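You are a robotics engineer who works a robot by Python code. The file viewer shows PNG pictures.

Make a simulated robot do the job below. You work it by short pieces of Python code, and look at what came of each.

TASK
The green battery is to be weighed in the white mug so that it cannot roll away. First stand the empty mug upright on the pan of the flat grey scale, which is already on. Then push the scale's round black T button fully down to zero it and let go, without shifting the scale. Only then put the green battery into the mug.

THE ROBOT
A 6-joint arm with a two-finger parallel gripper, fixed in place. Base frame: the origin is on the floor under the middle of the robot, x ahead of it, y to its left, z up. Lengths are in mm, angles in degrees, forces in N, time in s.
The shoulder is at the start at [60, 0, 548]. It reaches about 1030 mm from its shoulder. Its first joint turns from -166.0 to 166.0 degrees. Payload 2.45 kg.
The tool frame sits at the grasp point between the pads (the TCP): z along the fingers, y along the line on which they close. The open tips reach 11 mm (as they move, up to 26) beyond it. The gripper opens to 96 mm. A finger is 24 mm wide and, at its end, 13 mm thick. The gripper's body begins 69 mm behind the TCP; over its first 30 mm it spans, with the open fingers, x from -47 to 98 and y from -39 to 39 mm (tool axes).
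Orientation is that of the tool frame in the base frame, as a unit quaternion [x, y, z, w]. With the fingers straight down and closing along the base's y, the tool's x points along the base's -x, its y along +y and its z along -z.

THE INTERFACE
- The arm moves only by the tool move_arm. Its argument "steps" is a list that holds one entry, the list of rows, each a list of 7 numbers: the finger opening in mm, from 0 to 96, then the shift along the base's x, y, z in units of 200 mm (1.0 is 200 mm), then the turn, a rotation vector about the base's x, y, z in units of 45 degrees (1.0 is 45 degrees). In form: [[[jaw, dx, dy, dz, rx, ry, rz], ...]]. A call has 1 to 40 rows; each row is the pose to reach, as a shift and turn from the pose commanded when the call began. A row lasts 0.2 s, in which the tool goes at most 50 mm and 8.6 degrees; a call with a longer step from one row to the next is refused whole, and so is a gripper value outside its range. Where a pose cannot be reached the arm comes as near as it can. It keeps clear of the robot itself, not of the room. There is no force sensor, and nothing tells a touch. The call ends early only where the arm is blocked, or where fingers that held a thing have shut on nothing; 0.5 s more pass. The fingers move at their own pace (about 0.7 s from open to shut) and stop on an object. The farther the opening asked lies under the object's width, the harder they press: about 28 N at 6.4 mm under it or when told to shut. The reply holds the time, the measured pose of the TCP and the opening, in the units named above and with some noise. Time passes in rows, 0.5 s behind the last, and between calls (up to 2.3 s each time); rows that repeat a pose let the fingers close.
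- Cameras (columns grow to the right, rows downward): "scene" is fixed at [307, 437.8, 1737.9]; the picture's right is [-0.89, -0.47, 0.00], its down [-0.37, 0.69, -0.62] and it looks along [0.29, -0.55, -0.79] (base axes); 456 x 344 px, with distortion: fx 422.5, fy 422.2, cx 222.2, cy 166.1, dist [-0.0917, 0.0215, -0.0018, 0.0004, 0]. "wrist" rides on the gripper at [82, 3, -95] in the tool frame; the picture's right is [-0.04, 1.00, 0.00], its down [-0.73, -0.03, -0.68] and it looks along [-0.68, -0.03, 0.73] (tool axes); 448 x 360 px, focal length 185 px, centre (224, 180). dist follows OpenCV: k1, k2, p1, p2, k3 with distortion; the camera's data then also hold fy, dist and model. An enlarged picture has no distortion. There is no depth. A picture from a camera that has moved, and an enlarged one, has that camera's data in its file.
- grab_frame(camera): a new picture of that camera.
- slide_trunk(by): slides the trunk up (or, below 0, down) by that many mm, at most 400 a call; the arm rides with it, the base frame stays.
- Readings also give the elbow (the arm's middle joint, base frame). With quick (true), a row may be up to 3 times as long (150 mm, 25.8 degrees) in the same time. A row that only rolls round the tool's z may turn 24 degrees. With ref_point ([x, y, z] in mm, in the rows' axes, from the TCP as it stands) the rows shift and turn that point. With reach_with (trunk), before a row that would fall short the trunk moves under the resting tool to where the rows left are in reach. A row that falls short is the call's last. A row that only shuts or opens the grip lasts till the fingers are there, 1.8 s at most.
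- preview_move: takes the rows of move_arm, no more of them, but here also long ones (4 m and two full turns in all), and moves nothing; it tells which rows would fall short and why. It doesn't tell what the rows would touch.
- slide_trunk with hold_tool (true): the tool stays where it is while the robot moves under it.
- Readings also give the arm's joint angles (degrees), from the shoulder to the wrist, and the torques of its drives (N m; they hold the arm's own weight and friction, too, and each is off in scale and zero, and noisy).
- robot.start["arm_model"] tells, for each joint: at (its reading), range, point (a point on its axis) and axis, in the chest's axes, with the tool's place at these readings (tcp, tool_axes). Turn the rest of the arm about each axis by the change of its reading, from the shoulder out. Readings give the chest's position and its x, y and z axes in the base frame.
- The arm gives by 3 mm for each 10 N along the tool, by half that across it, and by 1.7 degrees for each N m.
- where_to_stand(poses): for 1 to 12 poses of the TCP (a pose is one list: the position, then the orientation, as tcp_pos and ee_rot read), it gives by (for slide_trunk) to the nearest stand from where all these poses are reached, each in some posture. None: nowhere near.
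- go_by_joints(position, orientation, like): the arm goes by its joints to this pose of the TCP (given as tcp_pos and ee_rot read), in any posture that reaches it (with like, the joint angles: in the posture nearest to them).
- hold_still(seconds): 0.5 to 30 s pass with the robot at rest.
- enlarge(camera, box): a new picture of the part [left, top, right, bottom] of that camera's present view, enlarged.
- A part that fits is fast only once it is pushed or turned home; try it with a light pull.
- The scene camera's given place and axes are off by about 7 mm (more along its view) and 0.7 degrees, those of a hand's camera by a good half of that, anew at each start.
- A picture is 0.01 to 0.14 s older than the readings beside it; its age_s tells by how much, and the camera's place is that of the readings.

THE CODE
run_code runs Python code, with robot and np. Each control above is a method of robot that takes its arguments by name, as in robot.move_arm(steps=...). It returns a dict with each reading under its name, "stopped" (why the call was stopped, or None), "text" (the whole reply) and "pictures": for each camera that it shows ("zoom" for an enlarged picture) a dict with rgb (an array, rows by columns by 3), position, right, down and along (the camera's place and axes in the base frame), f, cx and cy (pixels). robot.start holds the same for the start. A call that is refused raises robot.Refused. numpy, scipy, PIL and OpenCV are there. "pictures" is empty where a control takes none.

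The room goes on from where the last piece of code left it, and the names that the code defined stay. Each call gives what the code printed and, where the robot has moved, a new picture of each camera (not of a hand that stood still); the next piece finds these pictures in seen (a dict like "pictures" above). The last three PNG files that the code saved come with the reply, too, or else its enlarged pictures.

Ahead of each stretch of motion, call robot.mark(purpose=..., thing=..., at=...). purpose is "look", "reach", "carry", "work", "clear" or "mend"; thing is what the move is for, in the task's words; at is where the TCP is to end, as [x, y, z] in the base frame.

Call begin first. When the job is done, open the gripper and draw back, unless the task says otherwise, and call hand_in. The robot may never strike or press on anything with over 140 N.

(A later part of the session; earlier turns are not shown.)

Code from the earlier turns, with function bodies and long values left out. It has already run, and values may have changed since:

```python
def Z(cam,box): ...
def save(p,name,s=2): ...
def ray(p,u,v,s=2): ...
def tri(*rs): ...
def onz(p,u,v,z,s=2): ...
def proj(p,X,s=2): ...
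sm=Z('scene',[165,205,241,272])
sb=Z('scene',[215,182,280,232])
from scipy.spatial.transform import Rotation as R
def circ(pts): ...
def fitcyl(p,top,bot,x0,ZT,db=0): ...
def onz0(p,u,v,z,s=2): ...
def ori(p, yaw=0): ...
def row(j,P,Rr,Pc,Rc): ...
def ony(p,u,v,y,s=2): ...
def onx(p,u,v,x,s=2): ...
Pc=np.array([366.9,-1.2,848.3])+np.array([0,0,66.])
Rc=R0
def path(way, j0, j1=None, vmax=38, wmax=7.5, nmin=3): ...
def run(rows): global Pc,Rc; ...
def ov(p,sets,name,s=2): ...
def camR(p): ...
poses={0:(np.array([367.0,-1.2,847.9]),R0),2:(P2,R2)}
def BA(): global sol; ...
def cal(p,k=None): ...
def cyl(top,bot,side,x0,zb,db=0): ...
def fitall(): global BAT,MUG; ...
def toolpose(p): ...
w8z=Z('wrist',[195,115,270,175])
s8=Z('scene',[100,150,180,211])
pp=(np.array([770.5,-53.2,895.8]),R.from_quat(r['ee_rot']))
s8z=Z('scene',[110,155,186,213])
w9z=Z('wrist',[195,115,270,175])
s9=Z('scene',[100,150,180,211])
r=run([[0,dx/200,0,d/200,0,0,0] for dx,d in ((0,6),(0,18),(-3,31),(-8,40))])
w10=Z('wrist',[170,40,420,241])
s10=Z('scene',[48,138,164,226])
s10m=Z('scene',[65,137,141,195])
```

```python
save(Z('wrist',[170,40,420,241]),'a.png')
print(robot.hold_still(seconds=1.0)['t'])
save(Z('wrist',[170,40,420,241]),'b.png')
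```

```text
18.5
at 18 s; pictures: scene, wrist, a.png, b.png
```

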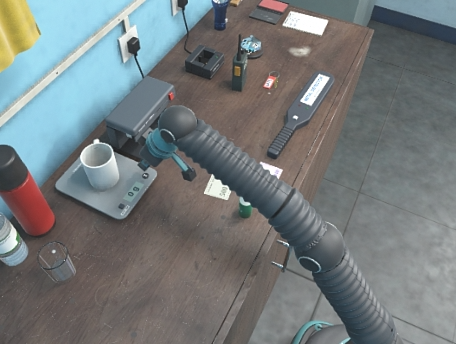

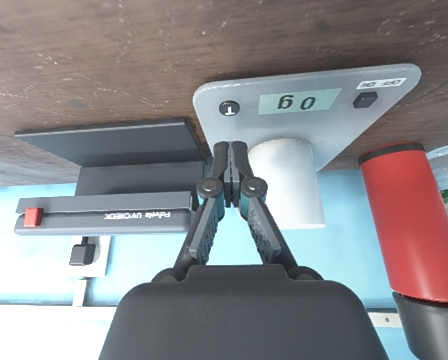

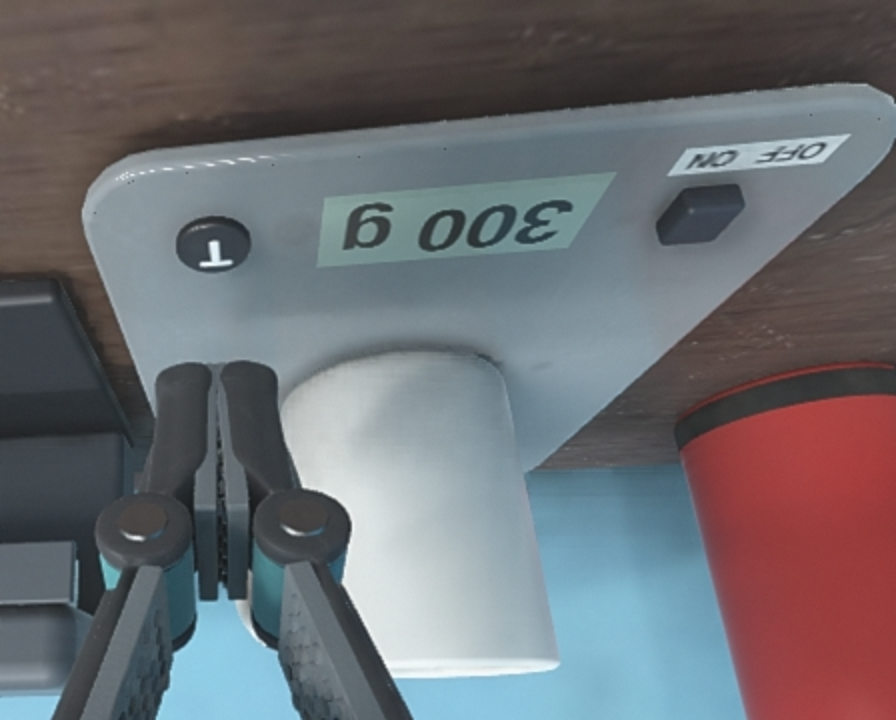

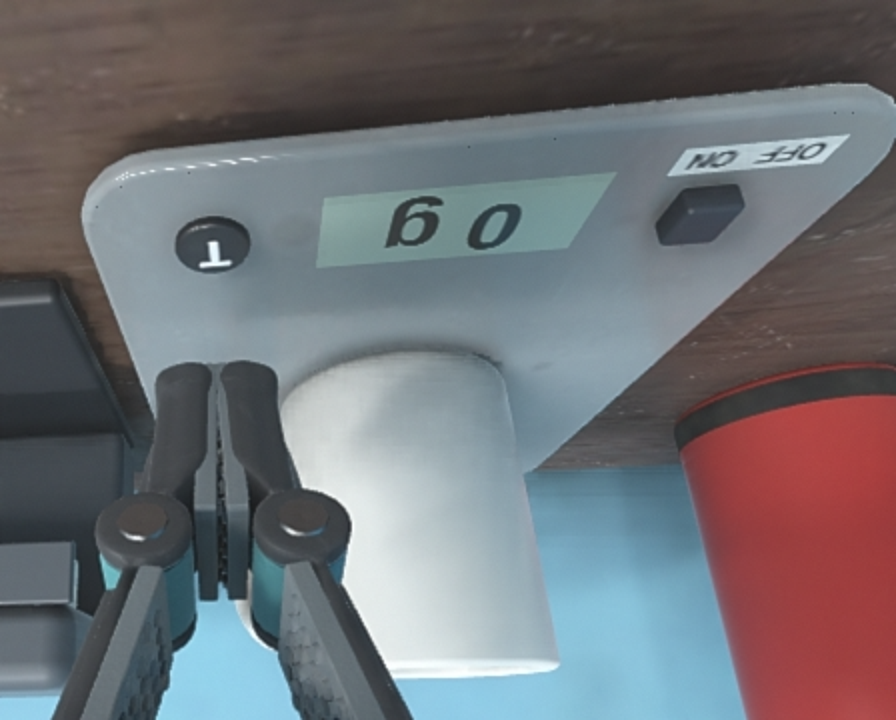

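```python
a=cal(s10m);b=cal(w10,poses[10])
rim2=[(184,255),(430,68),(586,190),(350,372),(255,128),(545,110),(510,312),(230,338)]
for z in (961,963.7): print('outer',z,circ([onz0(a,*q,z) for q in rim2]))
print('inner',circ([onz0(a,*q,962) for q in [(205,255),(430,83),(568,190),(350,355),(500,302),(242,324)]]))
cyl([(a,q) for q in rim2]+[(b,(450,677)),(b,(530,673))],[],[(b,(558,655))],[864,1,40,963],869)
for z in (854,857,860): print(z,[round(float(np.linalg.norm(onz0(cal(sm),*q,z)[:2]-MUG[:2])),1) for q in [(455,353),(380,372),(540,376),(338,412),(570,399)]])
COR=np.array([11.5,0,24.3])
Rg=ori(38,-10);Pg=np.array([503,-80.2,907.9-11.5])-Rg.apply(COR);print(Pg)
robot.mark(purpose='reach',thing='green battery',at=[float(v) for v in Pg.round(1)])
rows=path([([690,-58,978],ori(53,-5)),([540,-73,985],ori(40,-9)),(Pg+[0,0,18],Rg)],0,58,vmax=36)
for i,q in enumerate(rows): q[0]=float(min(58,15*(i+1)))
pv=robot.preview_move(steps=[rows])['text'];print(len(rows),pv)
if 'every row' in pv:
    r=run(rows)
    w11=Z('wrist',[130,30,340,199]);save(w11,'a.png')
    s11=Z('scene',[210,175,290,236]);save(s11,'b.png');print(toolpose(w11)[0])
```

```text
outer 961 (array([8.63541701e+02, 2.54598829e-01]), np.float64(39.803550139354236))
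outer 963.7 (array([861.60419906,   1.78339661]), np.float64(39.664902164490655))
inner (array([8.63017924e+02, 6.48743831e-01]), np.float64(36.04416346853147))
[861.7   1.4  39.4 964.3] [ 0.5 -0.1  0.8  1.2 -0.9 -0.1 -0.2  1.3  0.9  0.9 -1.2]
854 [35.4, 35.5, 34.7, 34.1, 34.6]
857 [33.7, 34.0, 33.4, 33.0, 33.5]
860 [32.1, 32.6, 32.1, 31.9, 32.5]
[491.11479411 -78.10431753 920.42269752]
11 every row is in reach
t: 21.1
tcp_pos: [491.1, -78.4, 936.6]
ee_rot: [0.076, 0.896, -0.038, 0.436]
grip_width: 57.5
joint angles: [10.6, -21.9, 0.0, 109.2, 1.0, 40.8, -1.3]
joint torques: [0.15, -7.08, 0.39, -13.56, -0.06, -1.22, -0.06]
elbow: [-56.8, 21.2, 1015.7]
joints allow a turn about the tool's z of: [170.0, -170.0]
trunk travel left (down, up): [-149.0, 1.0]
chest position: [-0.8, 0.4, 614.1]
chest axes: [[1.0, 0.0, 0.0], [0.0, 1.0, -0.0001], [0.0, 0.0001, 1.0]]
cmd [491.1 -78.1 938.4] err [-0.  -0.3 -1.8] [-0.09  0.11  0.25]
[491.30193211 -78.39807467 936.01974032]
at 21 s; pictures: scene, wrist, a.png, b.png
```

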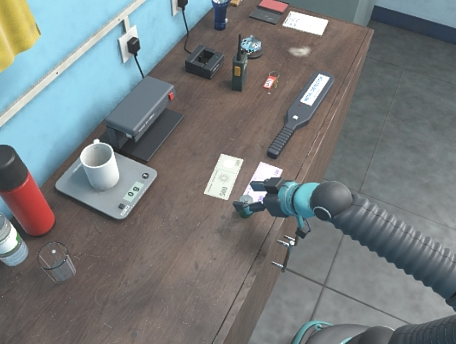

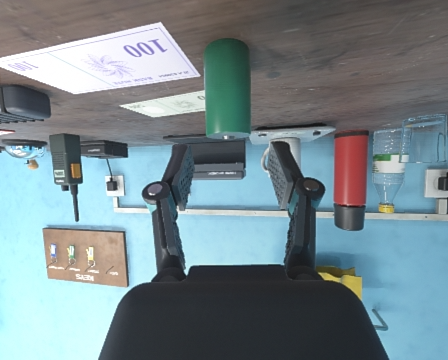

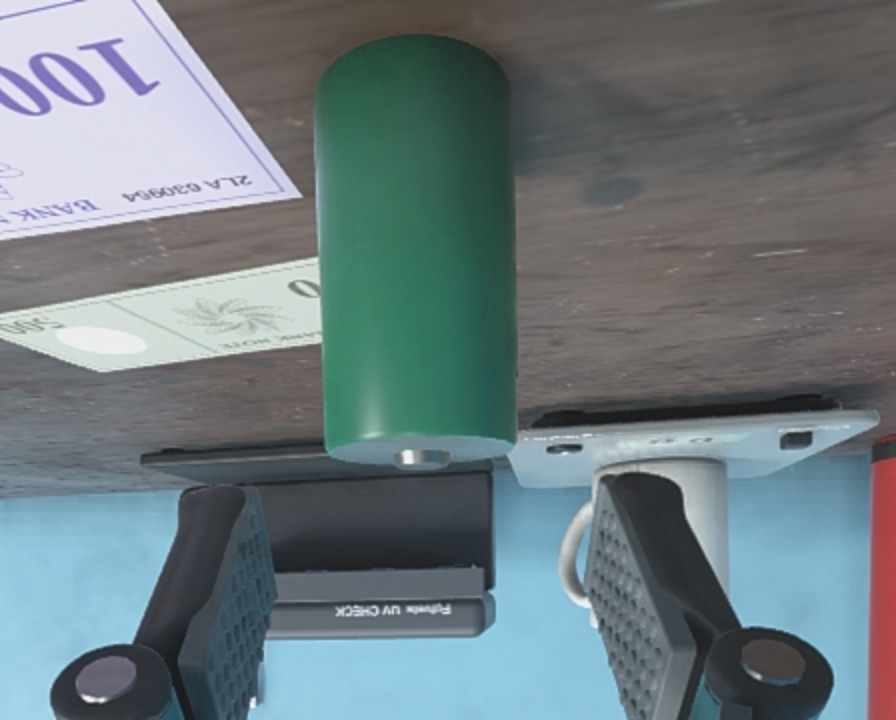

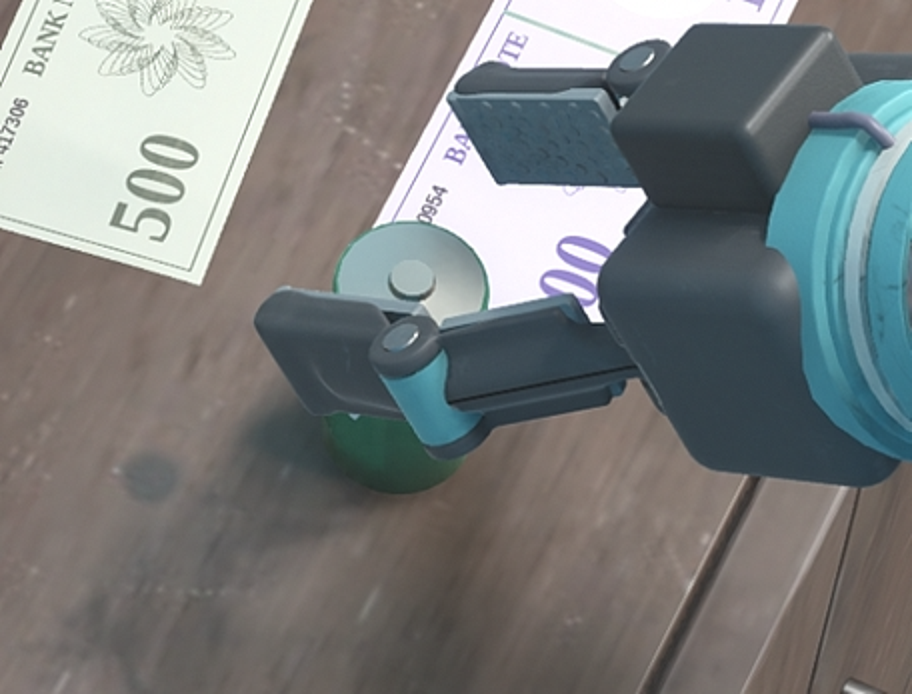

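```python
pp=(np.array([491.1,-78.4,936.6]),R.from_quat(r['ee_rot']))
b=cal(w11,pp);a=cal(s11)
print('nub',tri(ray(b,422,464),ray(a,411,277)),'stain',tri(ray(b,612,190),ray(a,150,476)))
for n,q1,q2 in (('low corner',(258,487),(497,183)),('up corner',(277,590),(449,98))):
    X=tri(ray(b,*q1),ray(a,*q2));print(n,X,pp[1].inv().apply(X[0]-pp[0]).round(1))
a0=cal(sb)
BAT=cyl([(a0,q) for q in [(341,250),(436,173),(531,250),(436,329),(368,196),(505,198)]]+[(b,(420,436)),(b,(370,464))],[(a0,q) for q in [(420,505),(360,485),(485,481)]]+[(b,(413,34))],[(b,q) for q in[(315,110),(325,430),(512,100),(518,420)]],[503,-80,16,908],850.4,.3)
```

```text
nub (array([503.2, -80.9, 910.5]), [0.7, 0.7]) stain (array([546.1, -46.2, 849.8]), [0.4, 0.4])
low corner (array([ 496.2, -108.3,  913.9]), [0.5, 0.5]) [ 11.7 -28.6  22. ]
up corner (array([ 509.9, -111. ,  931.9]), [0.2, 0.2]) [-11.1 -28.9  21.9]
[502.9 -81.2  16.3 908. ] [ 0.5 -1.2 -0.6  0.6 -0.7 -0.9 -1.   0.8  0.5  0.9 -0.2 -0.7  0.5  0.8
 -0.5 -0.1]
at 21 s; pictures: none, as the robot has not moved
```

```python
Pg=Pc+[-0.3,-0.3,-16.3]
robot.mark(purpose='reach',thing='green battery',at=[float(v) for v in Pg.round(1)])
rows=path([(Pg,Rg)],58,46,nmin=3);rows.append([22.0]+rows[-1][1:])
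r=run(rows)
w12=Z('wrist',[130,50,340,219]);save(w12,'a.png')
s12=Z('scene',[210,175,290,236]);save(s12,'b.png');print(toolpose(w12)[0])
pg=(np.array(r['tcp_pos']),R.from_quat(r['ee_rot']))
```

```text
t: 22.9
tcp_pos: [489.5, -79.0, 920.2]
ee_rot: [0.08, 0.895, -0.04, 0.436]
grip_width: 32.5
joint angles: [10.3, -22.3, 0.0, 111.7, 0.0, 38.6, -0.1]
joint torques: [0.2, -6.53, -0.03, -13.4, 0.0, -1.26, -0.07]
elbow: [-58.6, 22.3, 1012.8]
joints allow a turn about the tool's z of: [170.0, -170.0]
trunk travel left (down, up): [-149.0, 1.0]
chest position: [-0.8, 0.4, 614.1]
chest axes: [[1.0, 0.0, 0.0], [0.0, 1.0, -0.0001], [0.0, 0.0001, 1.0]]
cmd [490.8 -78.4 922.1] err [-1.3 -0.6 -1.9] [-0.1   0.06 -0.27]
[490.76805759 -78.85265797 920.80845517]
at 23 s; pictures: scene, wrist, a.png, b.png
```

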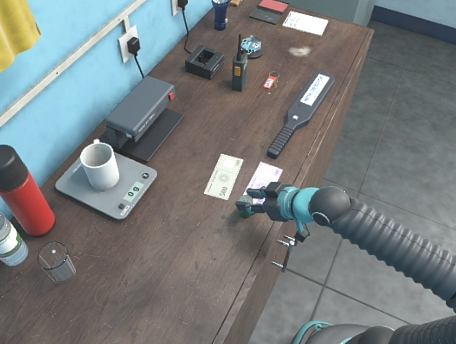

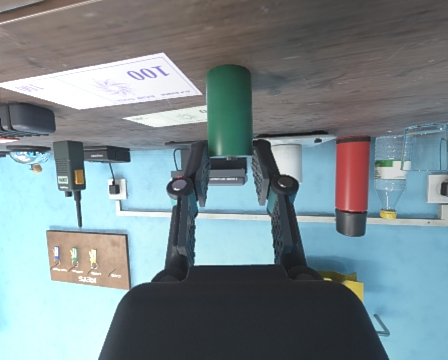

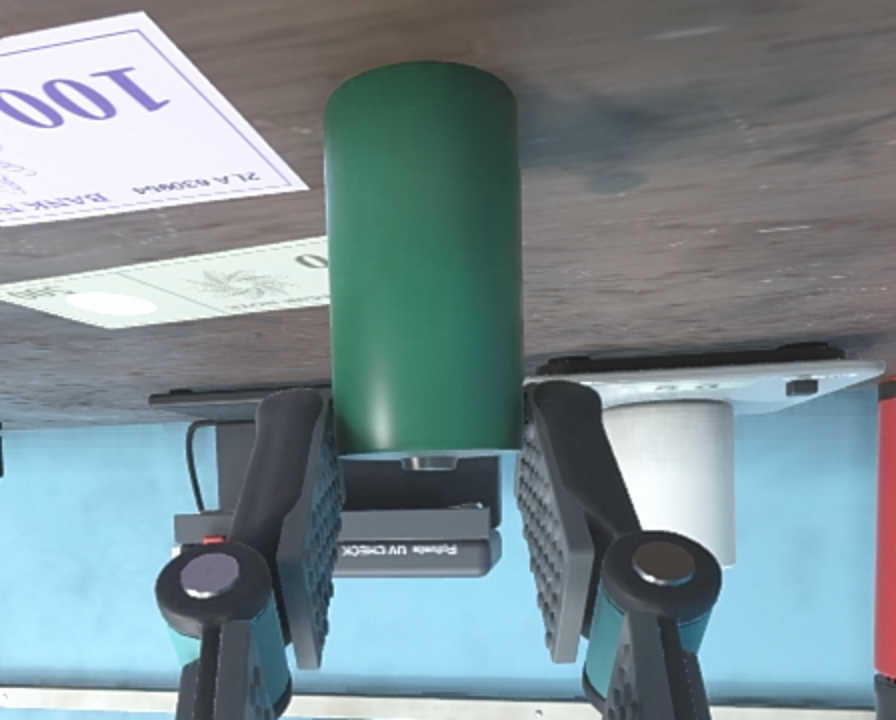

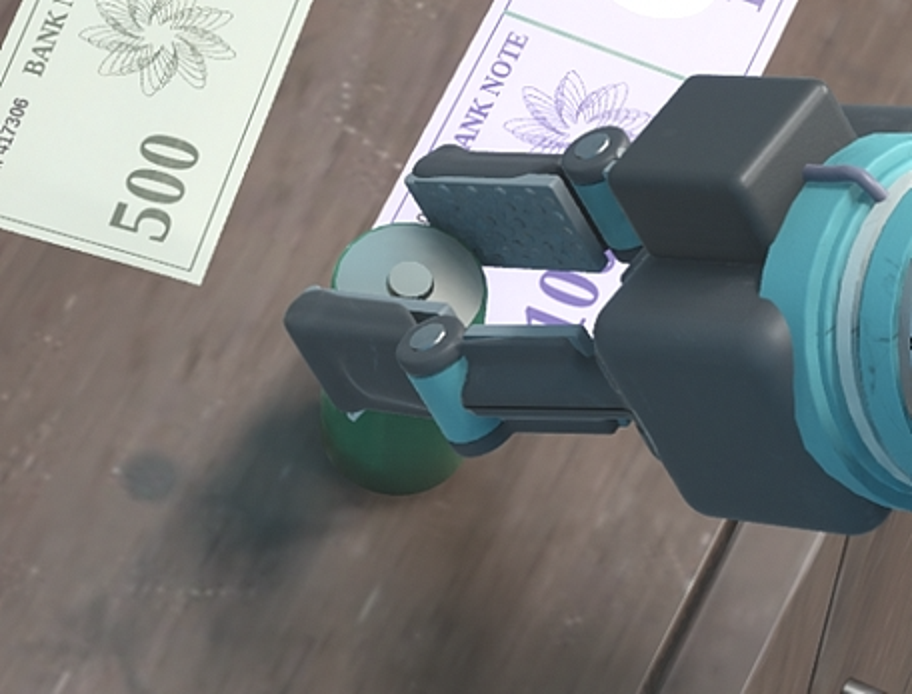

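```python
Bt=Rg.inv().apply(np.array([503,-80.7,850.4])-[490.4,-78.7,920.5]);print(Bt)
def atB(X,p,yaw): 
    Rr=ori(p,yaw);return (np.array(X,float)-Rr.apply(Bt),Rr)
MC=np.array([862.7,1.3])
robot.mark(purpose='carry',thing='green battery',at=[853,1.3,973])
r=run(path([(Pc+[3,0.5,22],Rg)],22,nmin=3))
w13=Z('wrist',[130,50,340,219]);save(w13,'a.png')
# finger model and clearance to the mug
def fingers(w):
    pts=[[x,s*y,z] for s in(-1,1) for x in np.linspace(-12,12,13) for y in (w/2,w/2+6.5,w/2+13) for z in np.linspace(-18,25.5,30)]
    pts+=[[x,s*(w/2+12.6+7.8*np.cos(t)),-21.5+7.8*np.sin(t)] for s in(-1,1) for x in (-13.5,0,13.5) for t in np.linspace(0,6.28,24)]
    pts+=[[13,s*y,z] for s in(-1,1) for y in (w/2+2,w/2+10,w/2+18) for z in np.linspace(-69,-22,12)]
    return np.array(pts)
def clear(P,Rr,w,zr=964,ri=36,ro=40):
    X=P+Rr.apply(fingers(w));rr=np.linalg.norm(X[:,:2]-MC,axis=1)
    dr=np.maximum(ri-rr,rr-ro);dz=X[:,2]-zr
    return np.where((dr>0)&(dz>0),np.hypot(dr,dz),np.maximum(dr,dz)).min()
for zb in (908,905,902,899): print(zb,[(dx,round(clear(*atB([MC[0]+dx,MC[1],zb],38,0),37),1)) for dx in (0,2,4,6,8)])
```

```text
[47.3862536   0.21835153 53.20963534]
t: 23.8
tcp_pos: [494.2, -78.5, 943.5]
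ee_rot: [0.08, 0.896, -0.039, 0.435]
grip_width: 32.5
joint angles: [10.0, -21.4, 0.0, 107.8, -0.4, 41.9, 0.4]
joint torques: [-0.08, -7.47, 0.28, -13.75, -0.04, -1.65, -0.05]
elbow: [-51.3, 18.7, 1017.9]
joints allow a turn about the tool's z of: [170.0, -170.0]
trunk travel left (down, up): [-149.0, 1.0]
chest position: [-0.8, 0.4, 614.1]
chest axes: [[1.0, 0.0, 0.0], [0.0, 1.0, -0.0001], [0.0, 0.0001, 1.0]]
cmd [493.8 -77.9 944.1] err [ 0.4 -0.6 -0.6] [ 0.02  0.21 -0.21]
908 [(0, np.float64(1.2)), (2, np.float64(1.8)), (4, np.float64(1.9)), (6, np.float64(1.1)), (8, np.float64(0.2))]
905 [(0, np.float64(-0.2)), (2, np.float64(0.6)), (4, np.float64(0.9)), (6, np.float64(0.1)), (8, np.float64(-0.4))]
902 [(0, np.float64(-1.4)), (2, np.float64(-0.5)), (4, np.float64(-0.1)), (6, np.float64(-0.6)), (8, np.float64(-1.3))]
899 [(0, np.float64(-1.9)), (2, np.float64(-1.8)), (4, np.float64(-1.3)), (6, np.float64(-1.2)), (8, np.float64(-2.0))]
at 24 s; pictures: scene, wrist, a.png
```

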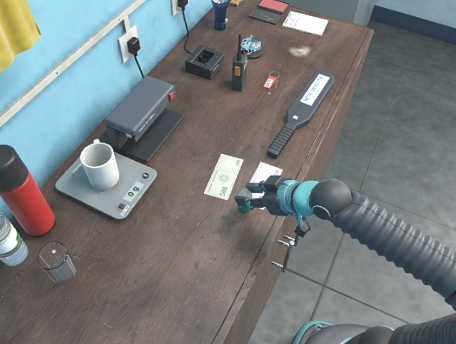

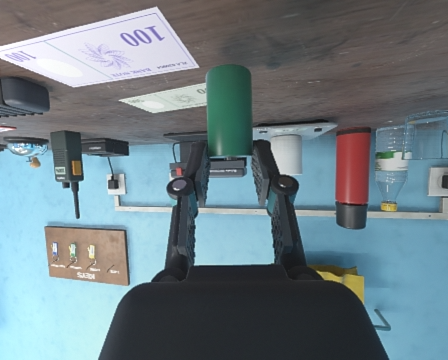

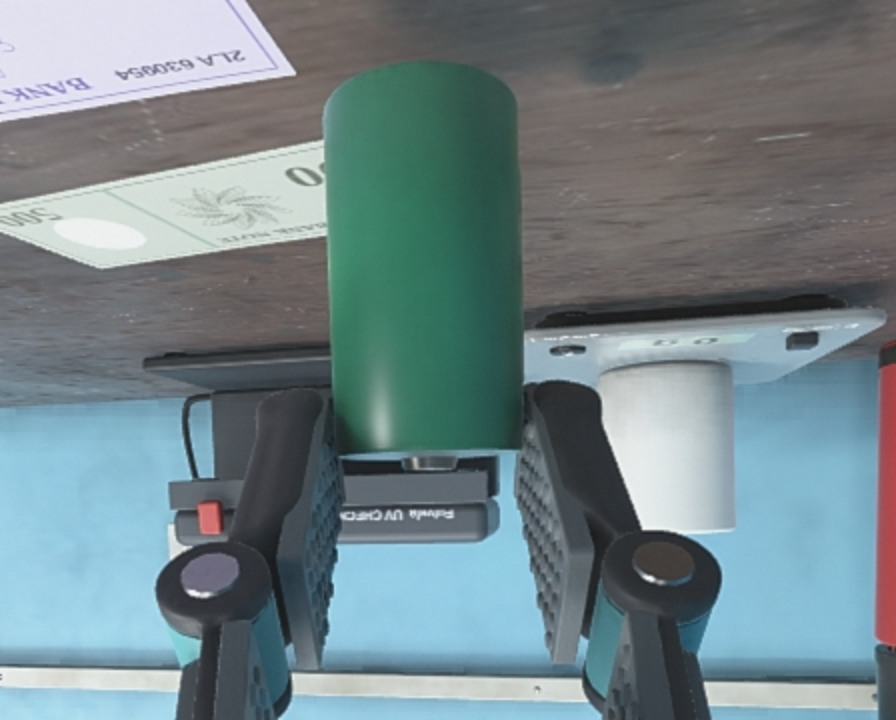

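```python
robot.mark(purpose='carry',thing='green battery',at=[853,1.3,975])
rows=path([atB([620,-50,940],35,-6),atB([785,-5,981],28,-1),atB([855,1.3,978],28,0),atB([864,1.3,955],31,0),atB([866,1.3,926],35,0)],22,vmax=27)
print([(Pc+np.array(q[1:4])*200+(R.from_rotvec(np.array(q[4:])*45,degrees=True)*Rc).apply(Bt)).round(0).tolist() for q in rows])
pv=robot.preview_move(steps=[rows])['text'];print(len(rows),pv)
if 'every row' in pv:
    r=run(rows)
    w14=Z('wrist',[130,60,340,229]);save(w14,'a.png')
    s14=Z('scene',[62,120,138,178]);save(s14,'b.png');print(toolpose(w14)[0])
    save(Z('scene',[48,110,198,226]),'c.png')
```

```text
[[514.0, -78.0, 880.0], [525.0, -75.0, 888.0], [538.0, -72.0, 897.0], [553.0, -68.0, 907.0], [571.0, -63.0, 917.0], [590.0, -58.0, 928.0], [612.0, -52.0, 937.0], [634.0, -46.0, 945.0], [659.0, -38.0, 954.0], [685.0, -30.0, 962.0], [711.0, -22.0, 970.0], [737.0, -15.0, 976.0], [763.0, -9.0, 980.0], [787.0, -5.0, 981.0], [812.0, -2.0, 981.0], [836.0, 0.0, 980.0], [853.0, 1.0, 978.0], [862.0, 1.0, 966.0], [865.0, 1.0, 949.0], [866.0, 1.0, 936.0], [866.0, 1.0, 926.0]]
21 every row is in reach
t: 28.5
tcp_pos: [849.2, 0.4, 994.2]
ee_rot: [0.002, 0.887, 0.001, 0.462]
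grip_width: 32.5
joint angles: [0.0, 35.0, 0.0, 31.5, 0.0, 58.4, 0.2]
joint torques: [0.61, -41.05, 0.41, -13.04, 0.09, -1.53, -0.06]
elbow: [330.9, 1.3, 934.0]
joints allow a turn about the tool's z of: [170.0, -170.0]
trunk travel left (down, up): [-149.0, 1.0]
chest position: [-0.7, 0.4, 614.1]
chest axes: [[1.0, 0.0, -0.0002], [0.0, 1.0, -0.0001], [0.0002, 0.0001, 1.0]]
cmd [849.6   1.1 995.3] err [-0.4 -0.7 -1.1] [ 0.21 -0.03 -0.15]
[ 8.50161798e+02 -5.38729344e-04  9.95152681e+02]
at 28 s; pictures: scene, wrist, a.png, b.png, c.png
```

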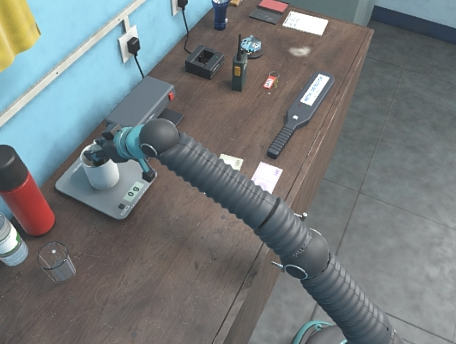

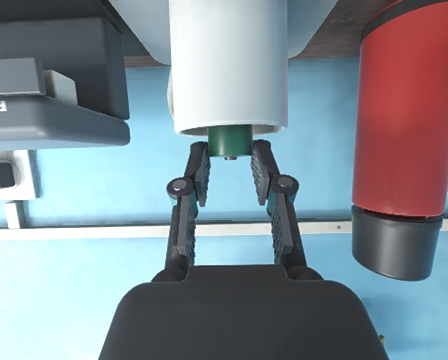

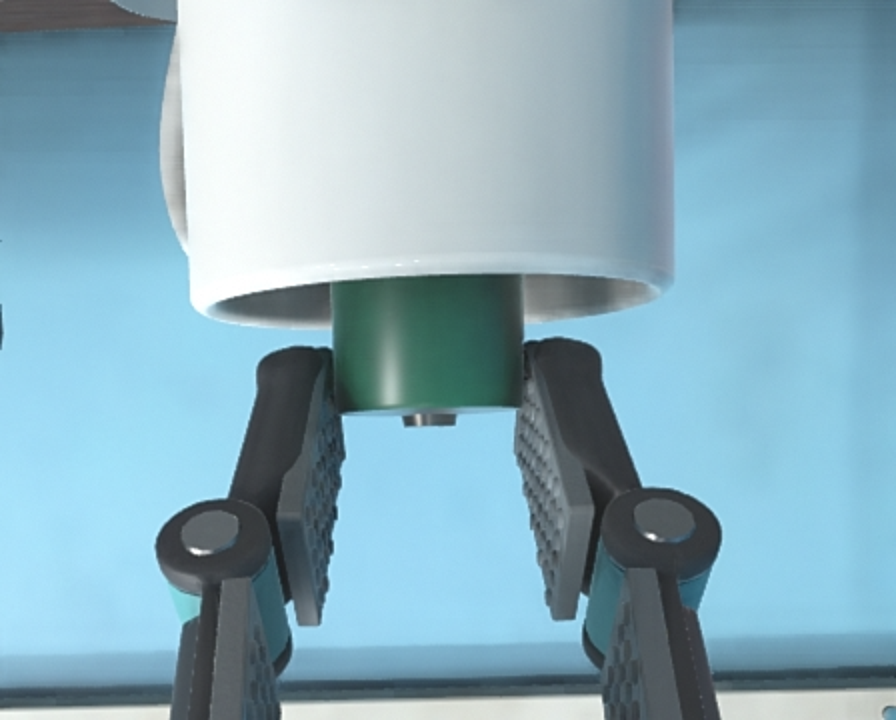

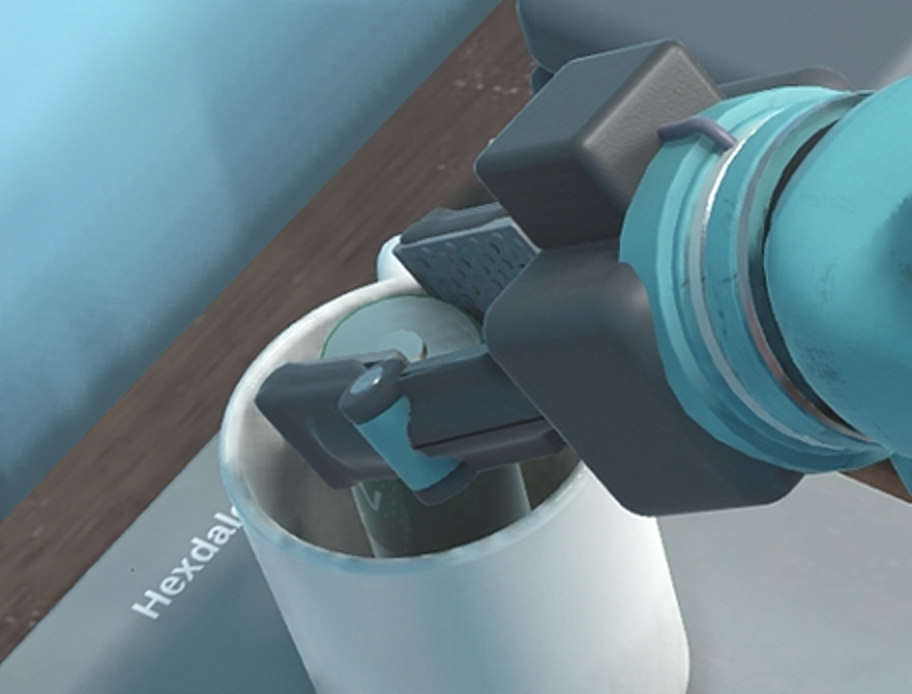

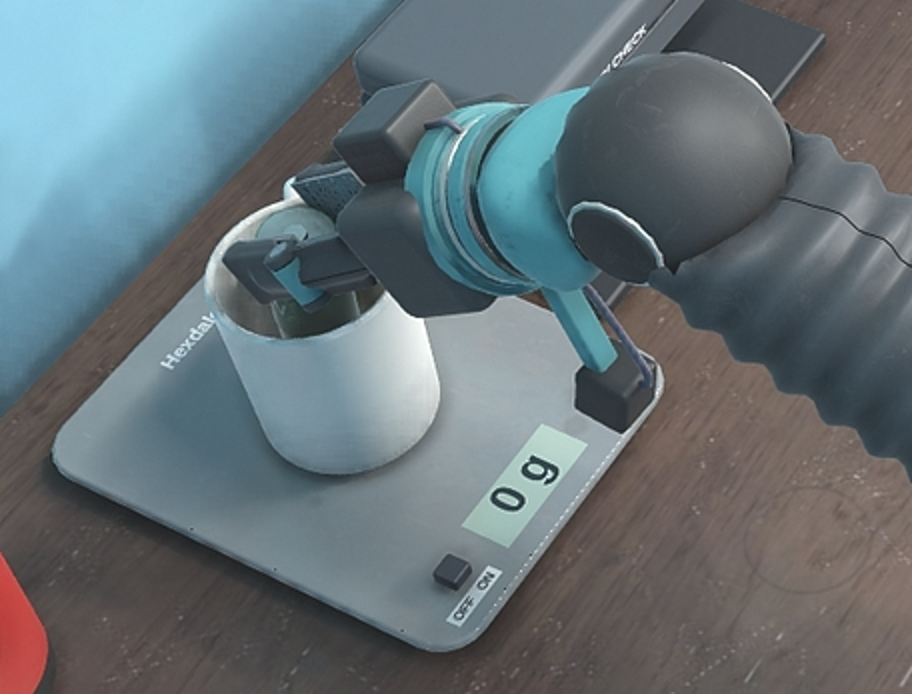

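```python
pp=(np.array([849.6,0.5,994.5]),R.from_quat(r['ee_rot']))
b=cal(w14,pp);a=cal(s10m)
M=cyl([(a,q) for q in rim2]+[(b,(290,328)),(b,(570,319))],[],[(b,(190,290)),(b,(675,270))],[863,1,40,963],869)
print('near rim top',onx(b,430,274,M[0]-37.3),'far',onx(b,300,328,M[0]+29))
a=cal(s14)
print('up corner',tri(ray(b,346,450),ray(a,394,250)),'knuckle',proj(a,pp[0]+pp[1].apply([-12.9,28.8,-21.3])))
print('low corner',onx(b,305,347,863.4),onx(b,555,338,863.4),'outer',onx(b,257,372,860),onx(b,601,362,860))
MC=M[:2]
for zb in (908,905,902): print(zb,[(dx,float(round(clear(*atB([MC[0]+dx,MC[1],zb],38,0),36,zr=M[3]),1))) for dx in (0,2,3,4,6)])
```

```text
[861.7   1.4  39.5 964.1] [ 0.5 -0.1  0.6  1.  -0.9 -0.2 -0.4  1.2  0.6  0.9  0.  -1. ]
near rim top [8.24417135e+02 6.22226819e-01 9.65275069e+02] far [890.71713515 -25.45311583 964.59986732]
up corner (array([875. , -16. , 989.5]), [0.5, 0.5]) knuckle [[360.28727723 376.85694073]]
low corner [863.4        -20.73826946 970.55884942] [863.4         22.41631448 970.58170169] outer [860.         -28.65354408 974.69264916] [860.          29.50739535 975.07081964]
908 [(0, 1.5), (2, 2.2), (3, 2.6), (4, 2.3), (6, 1.5)]
905 [(0, 0.1), (2, 0.8), (3, 1.1), (4, 1.4), (6, 0.4)]
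902 [(0, -1.2), (2, -0.5), (3, -0.2), (4, 0.3), (6, -0.2)]
at 28 s; pictures: none, as the robot has not moved
```

```python
tg=atB([MC[0]+3.6,1.8,905.5],38,0)
robot.mark(purpose='carry',thing='green battery',at=[float(v) for v in tg[0].round(1)])
rows=path([tg],22,nmin=4)
pv=robot.preview_move(steps=[rows])['text'];print(len(rows),pv)
if 'every row' in pv:
    r=run(rows)
    w15=Z('wrist',[130,80,340,249]);save(w15,'a.png');print(toolpose(w15)[0])
    save(Z('scene',[48,125,178,226]),'c.png')
```

```text
4 every row is in reach
t: 29.6
tcp_pos: [852.8, 0.9, 974.4]
ee_rot: [0.001, 0.898, -0.001, 0.439]
grip_width: 32.5
joint angles: [-0.2, 36.5, 0.0, 30.5, -0.3, 60.8, 0.3]
joint torques: [0.05, -41.21, 0.22, -13.05, 0.04, -1.46, -0.13]
elbow: [338.4, 0.3, 922.2]
joints allow a turn about the tool's z of: [170.0, -170.0]
trunk travel left (down, up): [-149.0, 1.0]
chest position: [-0.7, 0.4, 614.1]
chest axes: [[1.0, 0.0, -0.0002], [0.0, 1.0, -0.0001], [0.0002, 0.0001, 1.0]]
cmd [852.6   1.6 975.6] err [ 0.2 -0.7 -1.2] [-0.05 -0.1  -0.15]
[8.52636701e+02 8.96933360e-01 9.74614760e+02]
at 30 s; pictures: scene, wrist, a.png, c.png
```

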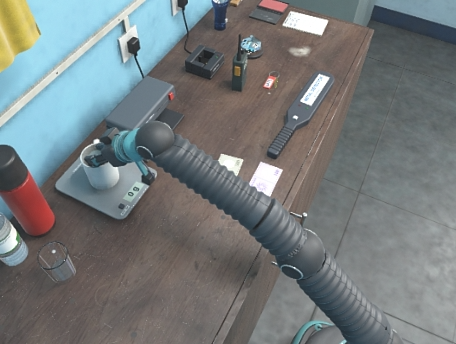

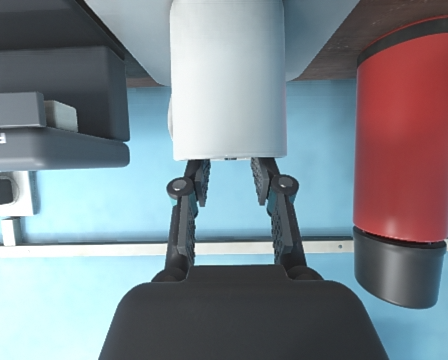

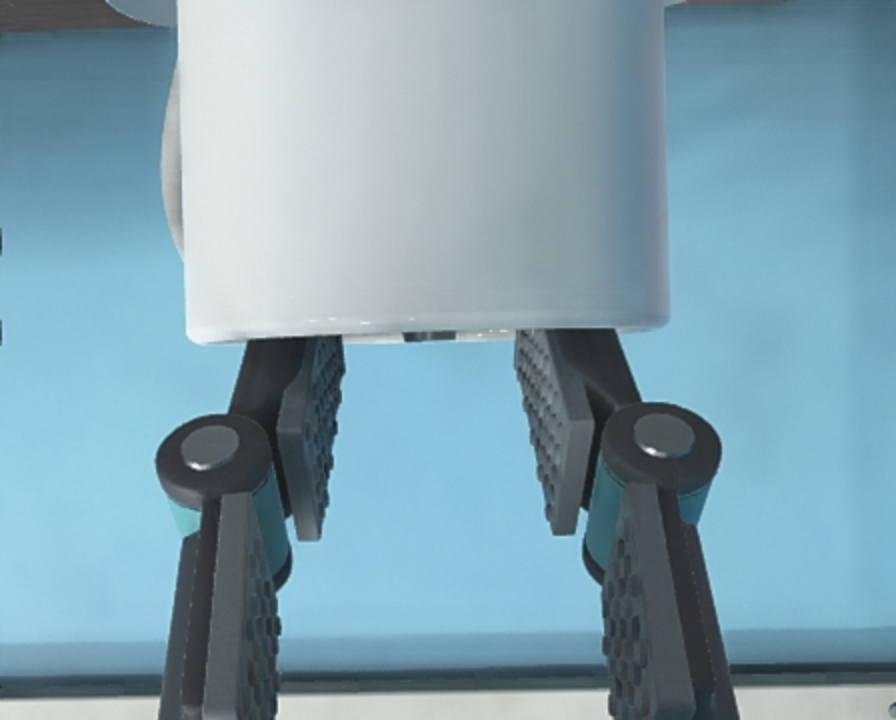

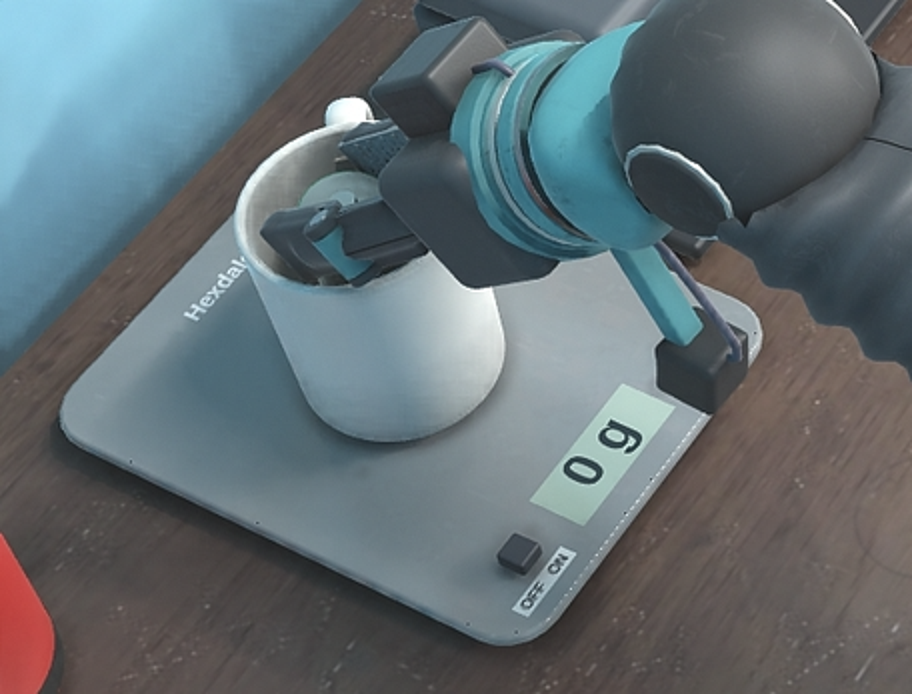

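```python
pp=(np.array([852.7,0.9,974.5]),R.from_quat(r['ee_rot']));b=cal(w15,pp)
def toolpt(b,pp,u,v,xx):
    o,d=ray(b,u,v);o=pp[1].inv().apply(o-pp[0]);d=pp[1].inv().apply(d);return (o+d*(xx-o[0])/d[0]).round(1)
for q in [(247,340),(230,412),(615,330),(640,402),(156,460),(721,450)]: print(toolpt(b,pp,*q,10.5))
b14=cal(w14,pp)
for q in [(257,372),(257,395),(601,362),(603,390)]: print(toolpt(b14,pp,*q,10))
def fingers(w):
    pts=[]
    for s in(-1,1):
        for z in np.linspace(-18,25,44):
            t=12.6 if z>17 else 11.6
            if z>22: t-= (z-22)*0.8
            pts+=[[x,s*(w/2+y),z] for x,y in[(11.7,0),(11.7,t-2),(11.1,t-.6),(9.7,t),(5,t),(0,t),(-5,t),(-9.7,t),(-11.1,t-.6),(-11.7,t-2)]]
    pts+=[[x,s*(w/2+12.6+7.6*np.cos(t)),-21.3+7.6*np.sin(t)] for s in(-1,1) for x in (-12.5,0,12.5) for t in np.linspace(0,6.28,24)]
    return np.array(pts)
for p_ in (38,40):
  for zb in (904,901,899,897): print(p_,zb,[(dx,float(round(clear(*atB([MC[0]+dx,MC[1],zb],p_,0),35,zr=964.8),1))) for dx in (0,2,3,4,5,6)])
print(pp[0]+pp[1].apply(Bt))
save(Z('scene',[70,130,130,176]),'b.png')
```

```text
[ 10.5 -28.6   4.2]
[ 10.5 -28.5 -12.6]
[10.5 28.1  3.9]
[ 10.5  28.2 -12.9]
[ 10.5 -36.8 -21.7]
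[ 10.5  36.4 -22.6]
[ 10.  -29.2  20.1]
[ 10.  -28.3  13.2]
[10.  29.  19.8]
[10.  27.8 11.5]
38 904 [(0, 1.4), (2, 2.2), (3, 2.7), (4, 3.1), (5, 3.1), (6, 2.7)]
38 901 [(0, -0.1), (2, 0.6), (3, 0.9), (4, 1.4), (5, 1.9), (6, 1.5)]
38 899 [(0, -1.1), (2, -0.4), (3, -0.1), (4, 0.4), (5, 0.7), (6, 1.2)]
38 897 [(0, -1.9), (2, -1.4), (3, -0.9), (4, -0.6), (5, -0.3), (6, 0.1)]
40 904 [(0, 2.7), (2, 3.4), (3, 2.9), (4, 2.4), (5, 1.9), (6, 1.5)]
40 901 [(0, 1.1), (2, 2.0), (3, 1.8), (4, 1.3), (5, 0.8), (6, 0.3)]
40 899 [(0, 0.1), (2, 0.9), (3, 1.3), (4, 1.3), (5, 0.8), (6, 0.3)]
40 897 [(0, -0.7), (2, -0.0), (3, 0.2), (4, 0.7), (5, 0.8), (6, 0.3)]
[865.584405     1.01948236 904.42327182]
at 30 s; pictures: b.png
```

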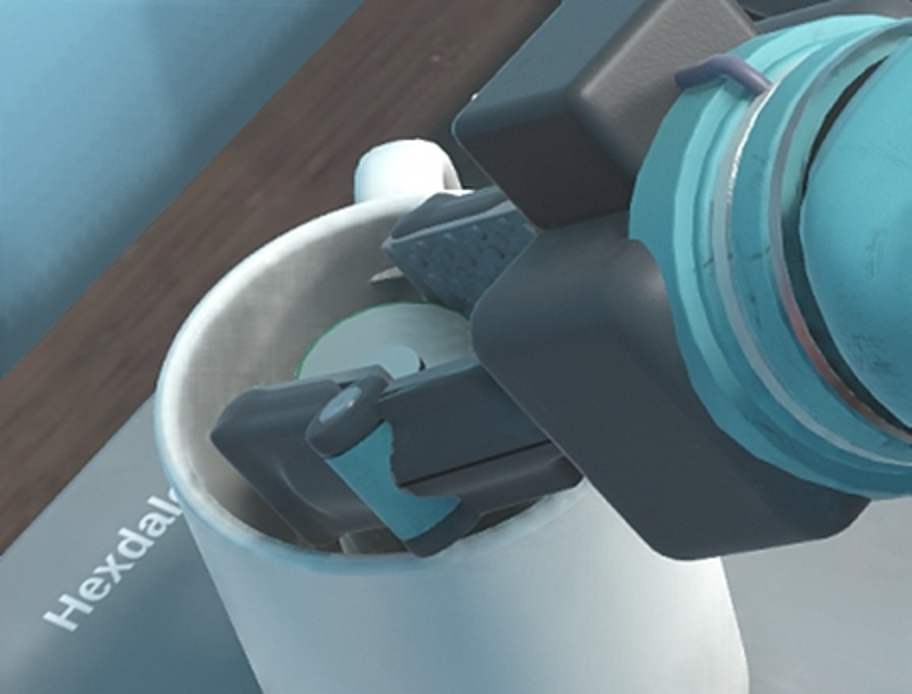

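```python
d=np.array([1.4,0.4,-4.5])
robot.mark(purpose='carry',thing='green battery',at=[float(v) for v in (Pc+d).round(1)])
r=run([[22,*(d/400),0,0,0],[22,*(d/200),0,0,0],[30,*(d/200),0,0,0],[35.5,*(d/200),0,0,0]])
save(Z('scene',[48,125,178,226]),'c.png')
```

```text
t: 31.0
tcp_pos: [854.1, 3.4, 968.8]
ee_rot: [0.001, 0.899, 0.0, 0.438]
grip_width: 34.9
joint angles: [-0.2, 36.3, 0.0, 31.5, -0.3, 60.1, 0.4]
joint torques: [0.27, -40.25, 0.17, -12.33, 0.14, -1.11, -0.08]
elbow: [340.7, 3.3, 926.5]
joints allow a turn about the tool's z of: [170.0, -170.0]
trunk travel left (down, up): [-149.0, 1.0]
chest position: [-0.7, 0.4, 614.0]
chest axes: [[1.0, 0.0, -0.0001], [0.0, 1.0, 0.0], [0.0001, 0.0, 1.0]]
cmd [854.    2.  971.1] err [ 0.1  1.4 -2.3] [ 0.05  0.05 -0.1 ]
at 31 s; pictures: scene, wrist, c.png
```

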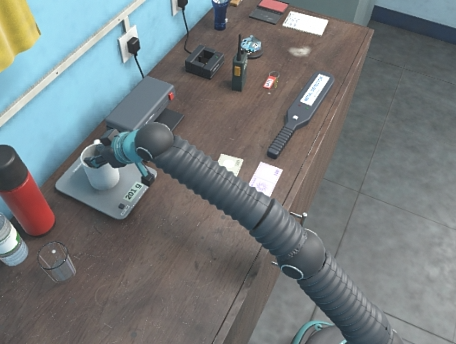

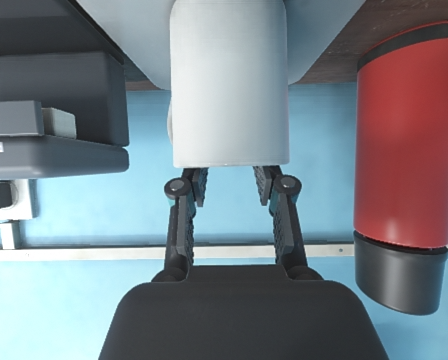

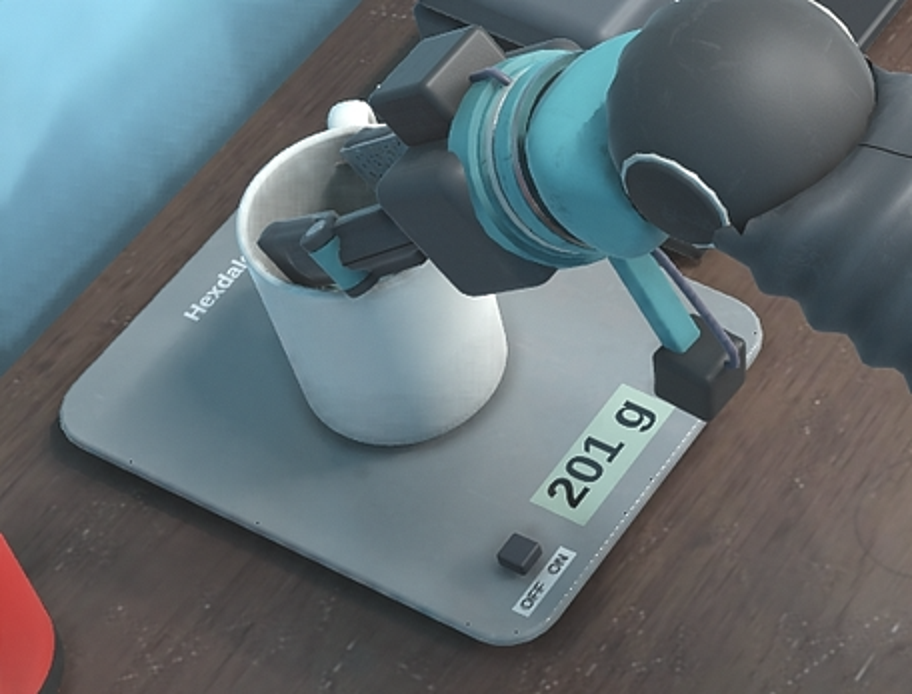

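```python
robot.mark(purpose='clear',thing='green battery',at=[745,2,1050])
first=[row(35.5,[851.5,2,979],ori(38,0),Pc,Rc),row(35.5,[845,2,992],ori(37,0),Pc,Rc),row(35.5,[832,2,1008],ori(36,0),Pc,Rc),row(50,[810,2,1024],ori(36,0),Pc,Rc),row(75,[782,2,1038],ori(36,0),Pc,Rc),row(96,[758,2,1047],ori(36,0),Pc,Rc),row(96,[745,2,1050],ori(36,0),Pc,Rc)]
first=[[float(v) for v in q] for q in first]
pv=robot.preview_move(steps=[first])['text'];print(pv)
if 'every row' in pv:
    r=run(first)
    save(Z('scene',[48,138,164,226]),'b.png')
    save(Z('wrist',[140,0,320,145]),'a.png')
    save(robot.grab_frame(camera='scene')['pictures']['scene'],'c.png')
```

```text
every row is in reach
t: 32.9
tcp_pos: [744.3, 2.5, 1050.8]
ee_rot: [0.001, 0.89, 0.0, 0.456]
grip_width: 95.9
joint angles: [-0.3, 17.6, 0.0, 50.3, -0.3, 57.8, 0.4]
joint torques: [0.77, -30.32, 0.1, -12.26, 0.08, -1.22, -0.12]
elbow: [223.4, -2.7, 995.4]
joints allow a turn about the tool's z of: [170.0, -170.0]
trunk travel left (down, up): [-149.0, 1.0]
chest position: [-0.7, 0.4, 614.1]
chest axes: [[1.0, 0.0, -0.0001], [0.0, 1.0, -0.0001], [0.0001, 0.0001, 1.0]]
cmd [ 745.    2. 1050.] err [-0.7  0.5  0.8] [ 0.05 -0.26 -0.1 ]
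at 33 s; pictures: scene, wrist, b.png, a.png, c.png
```

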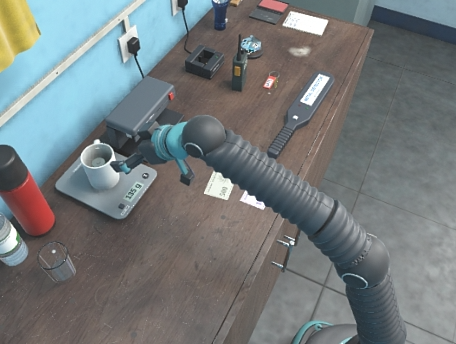

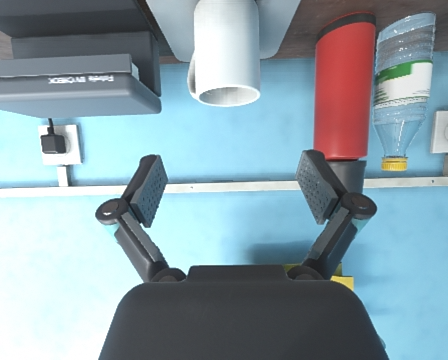

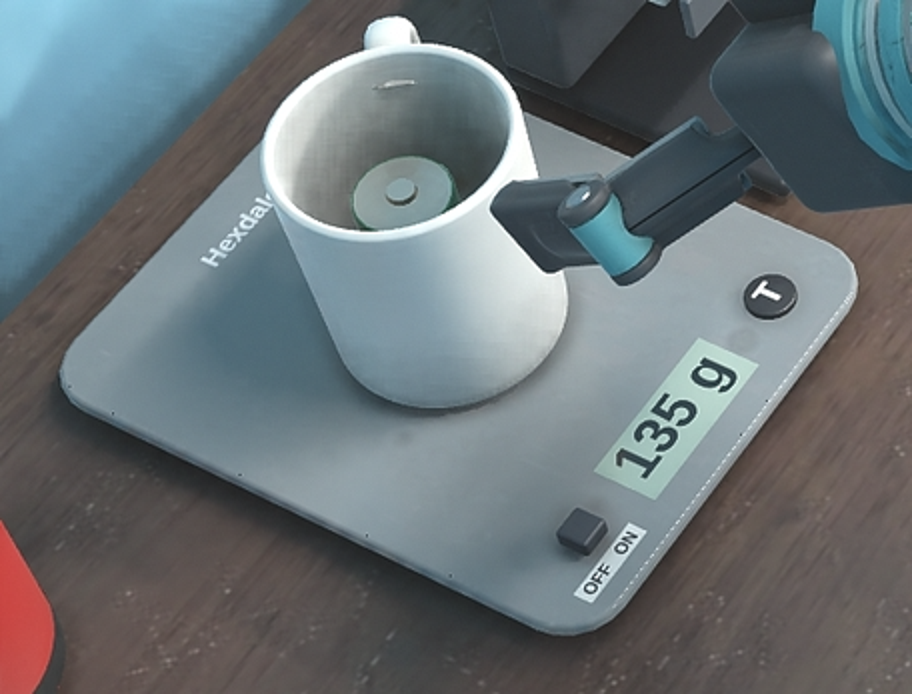

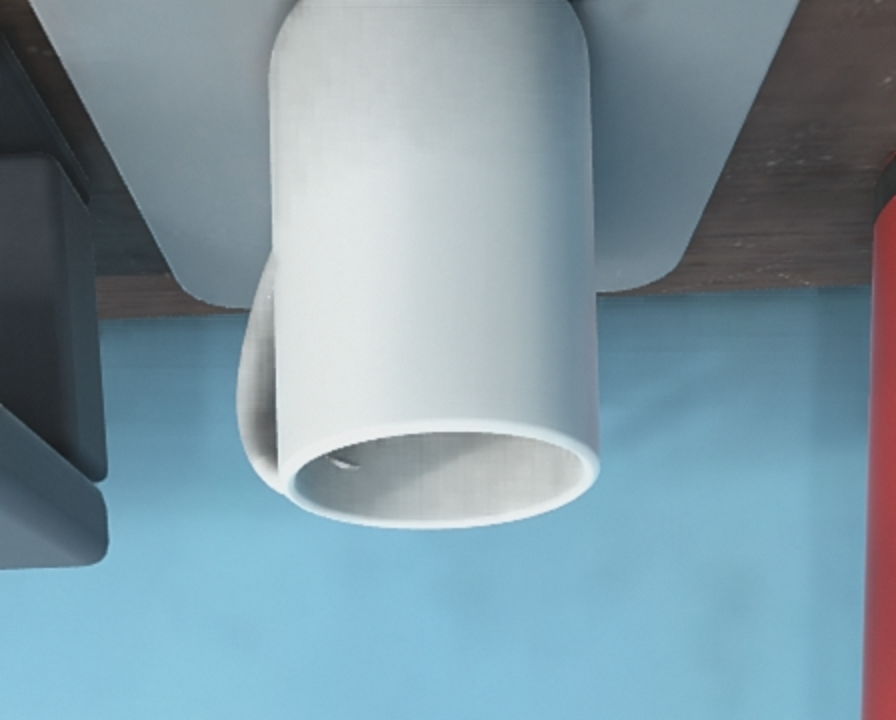

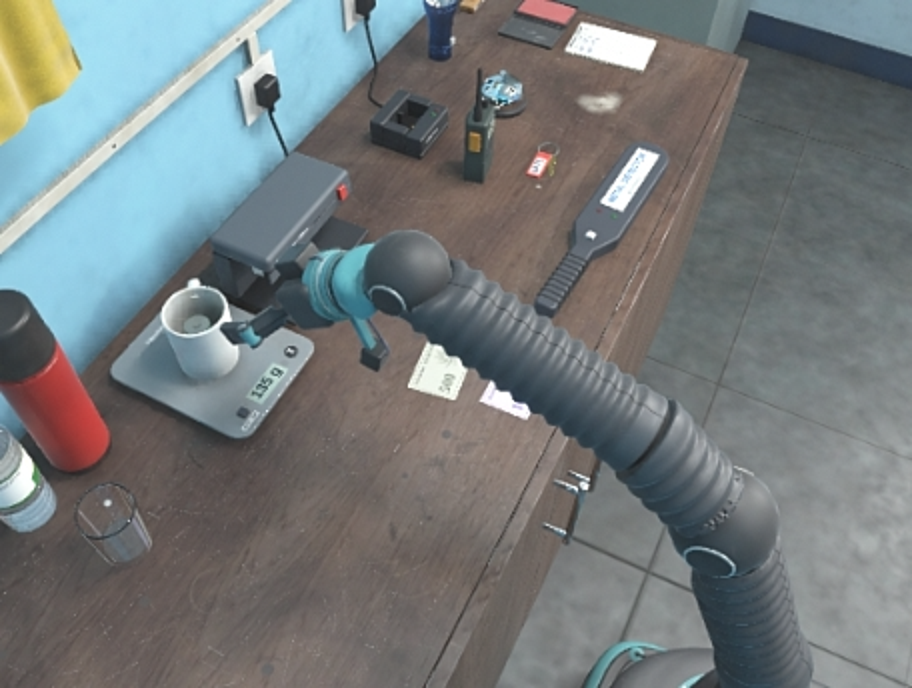

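Request:
hand_in()

```text
Handed in.
```

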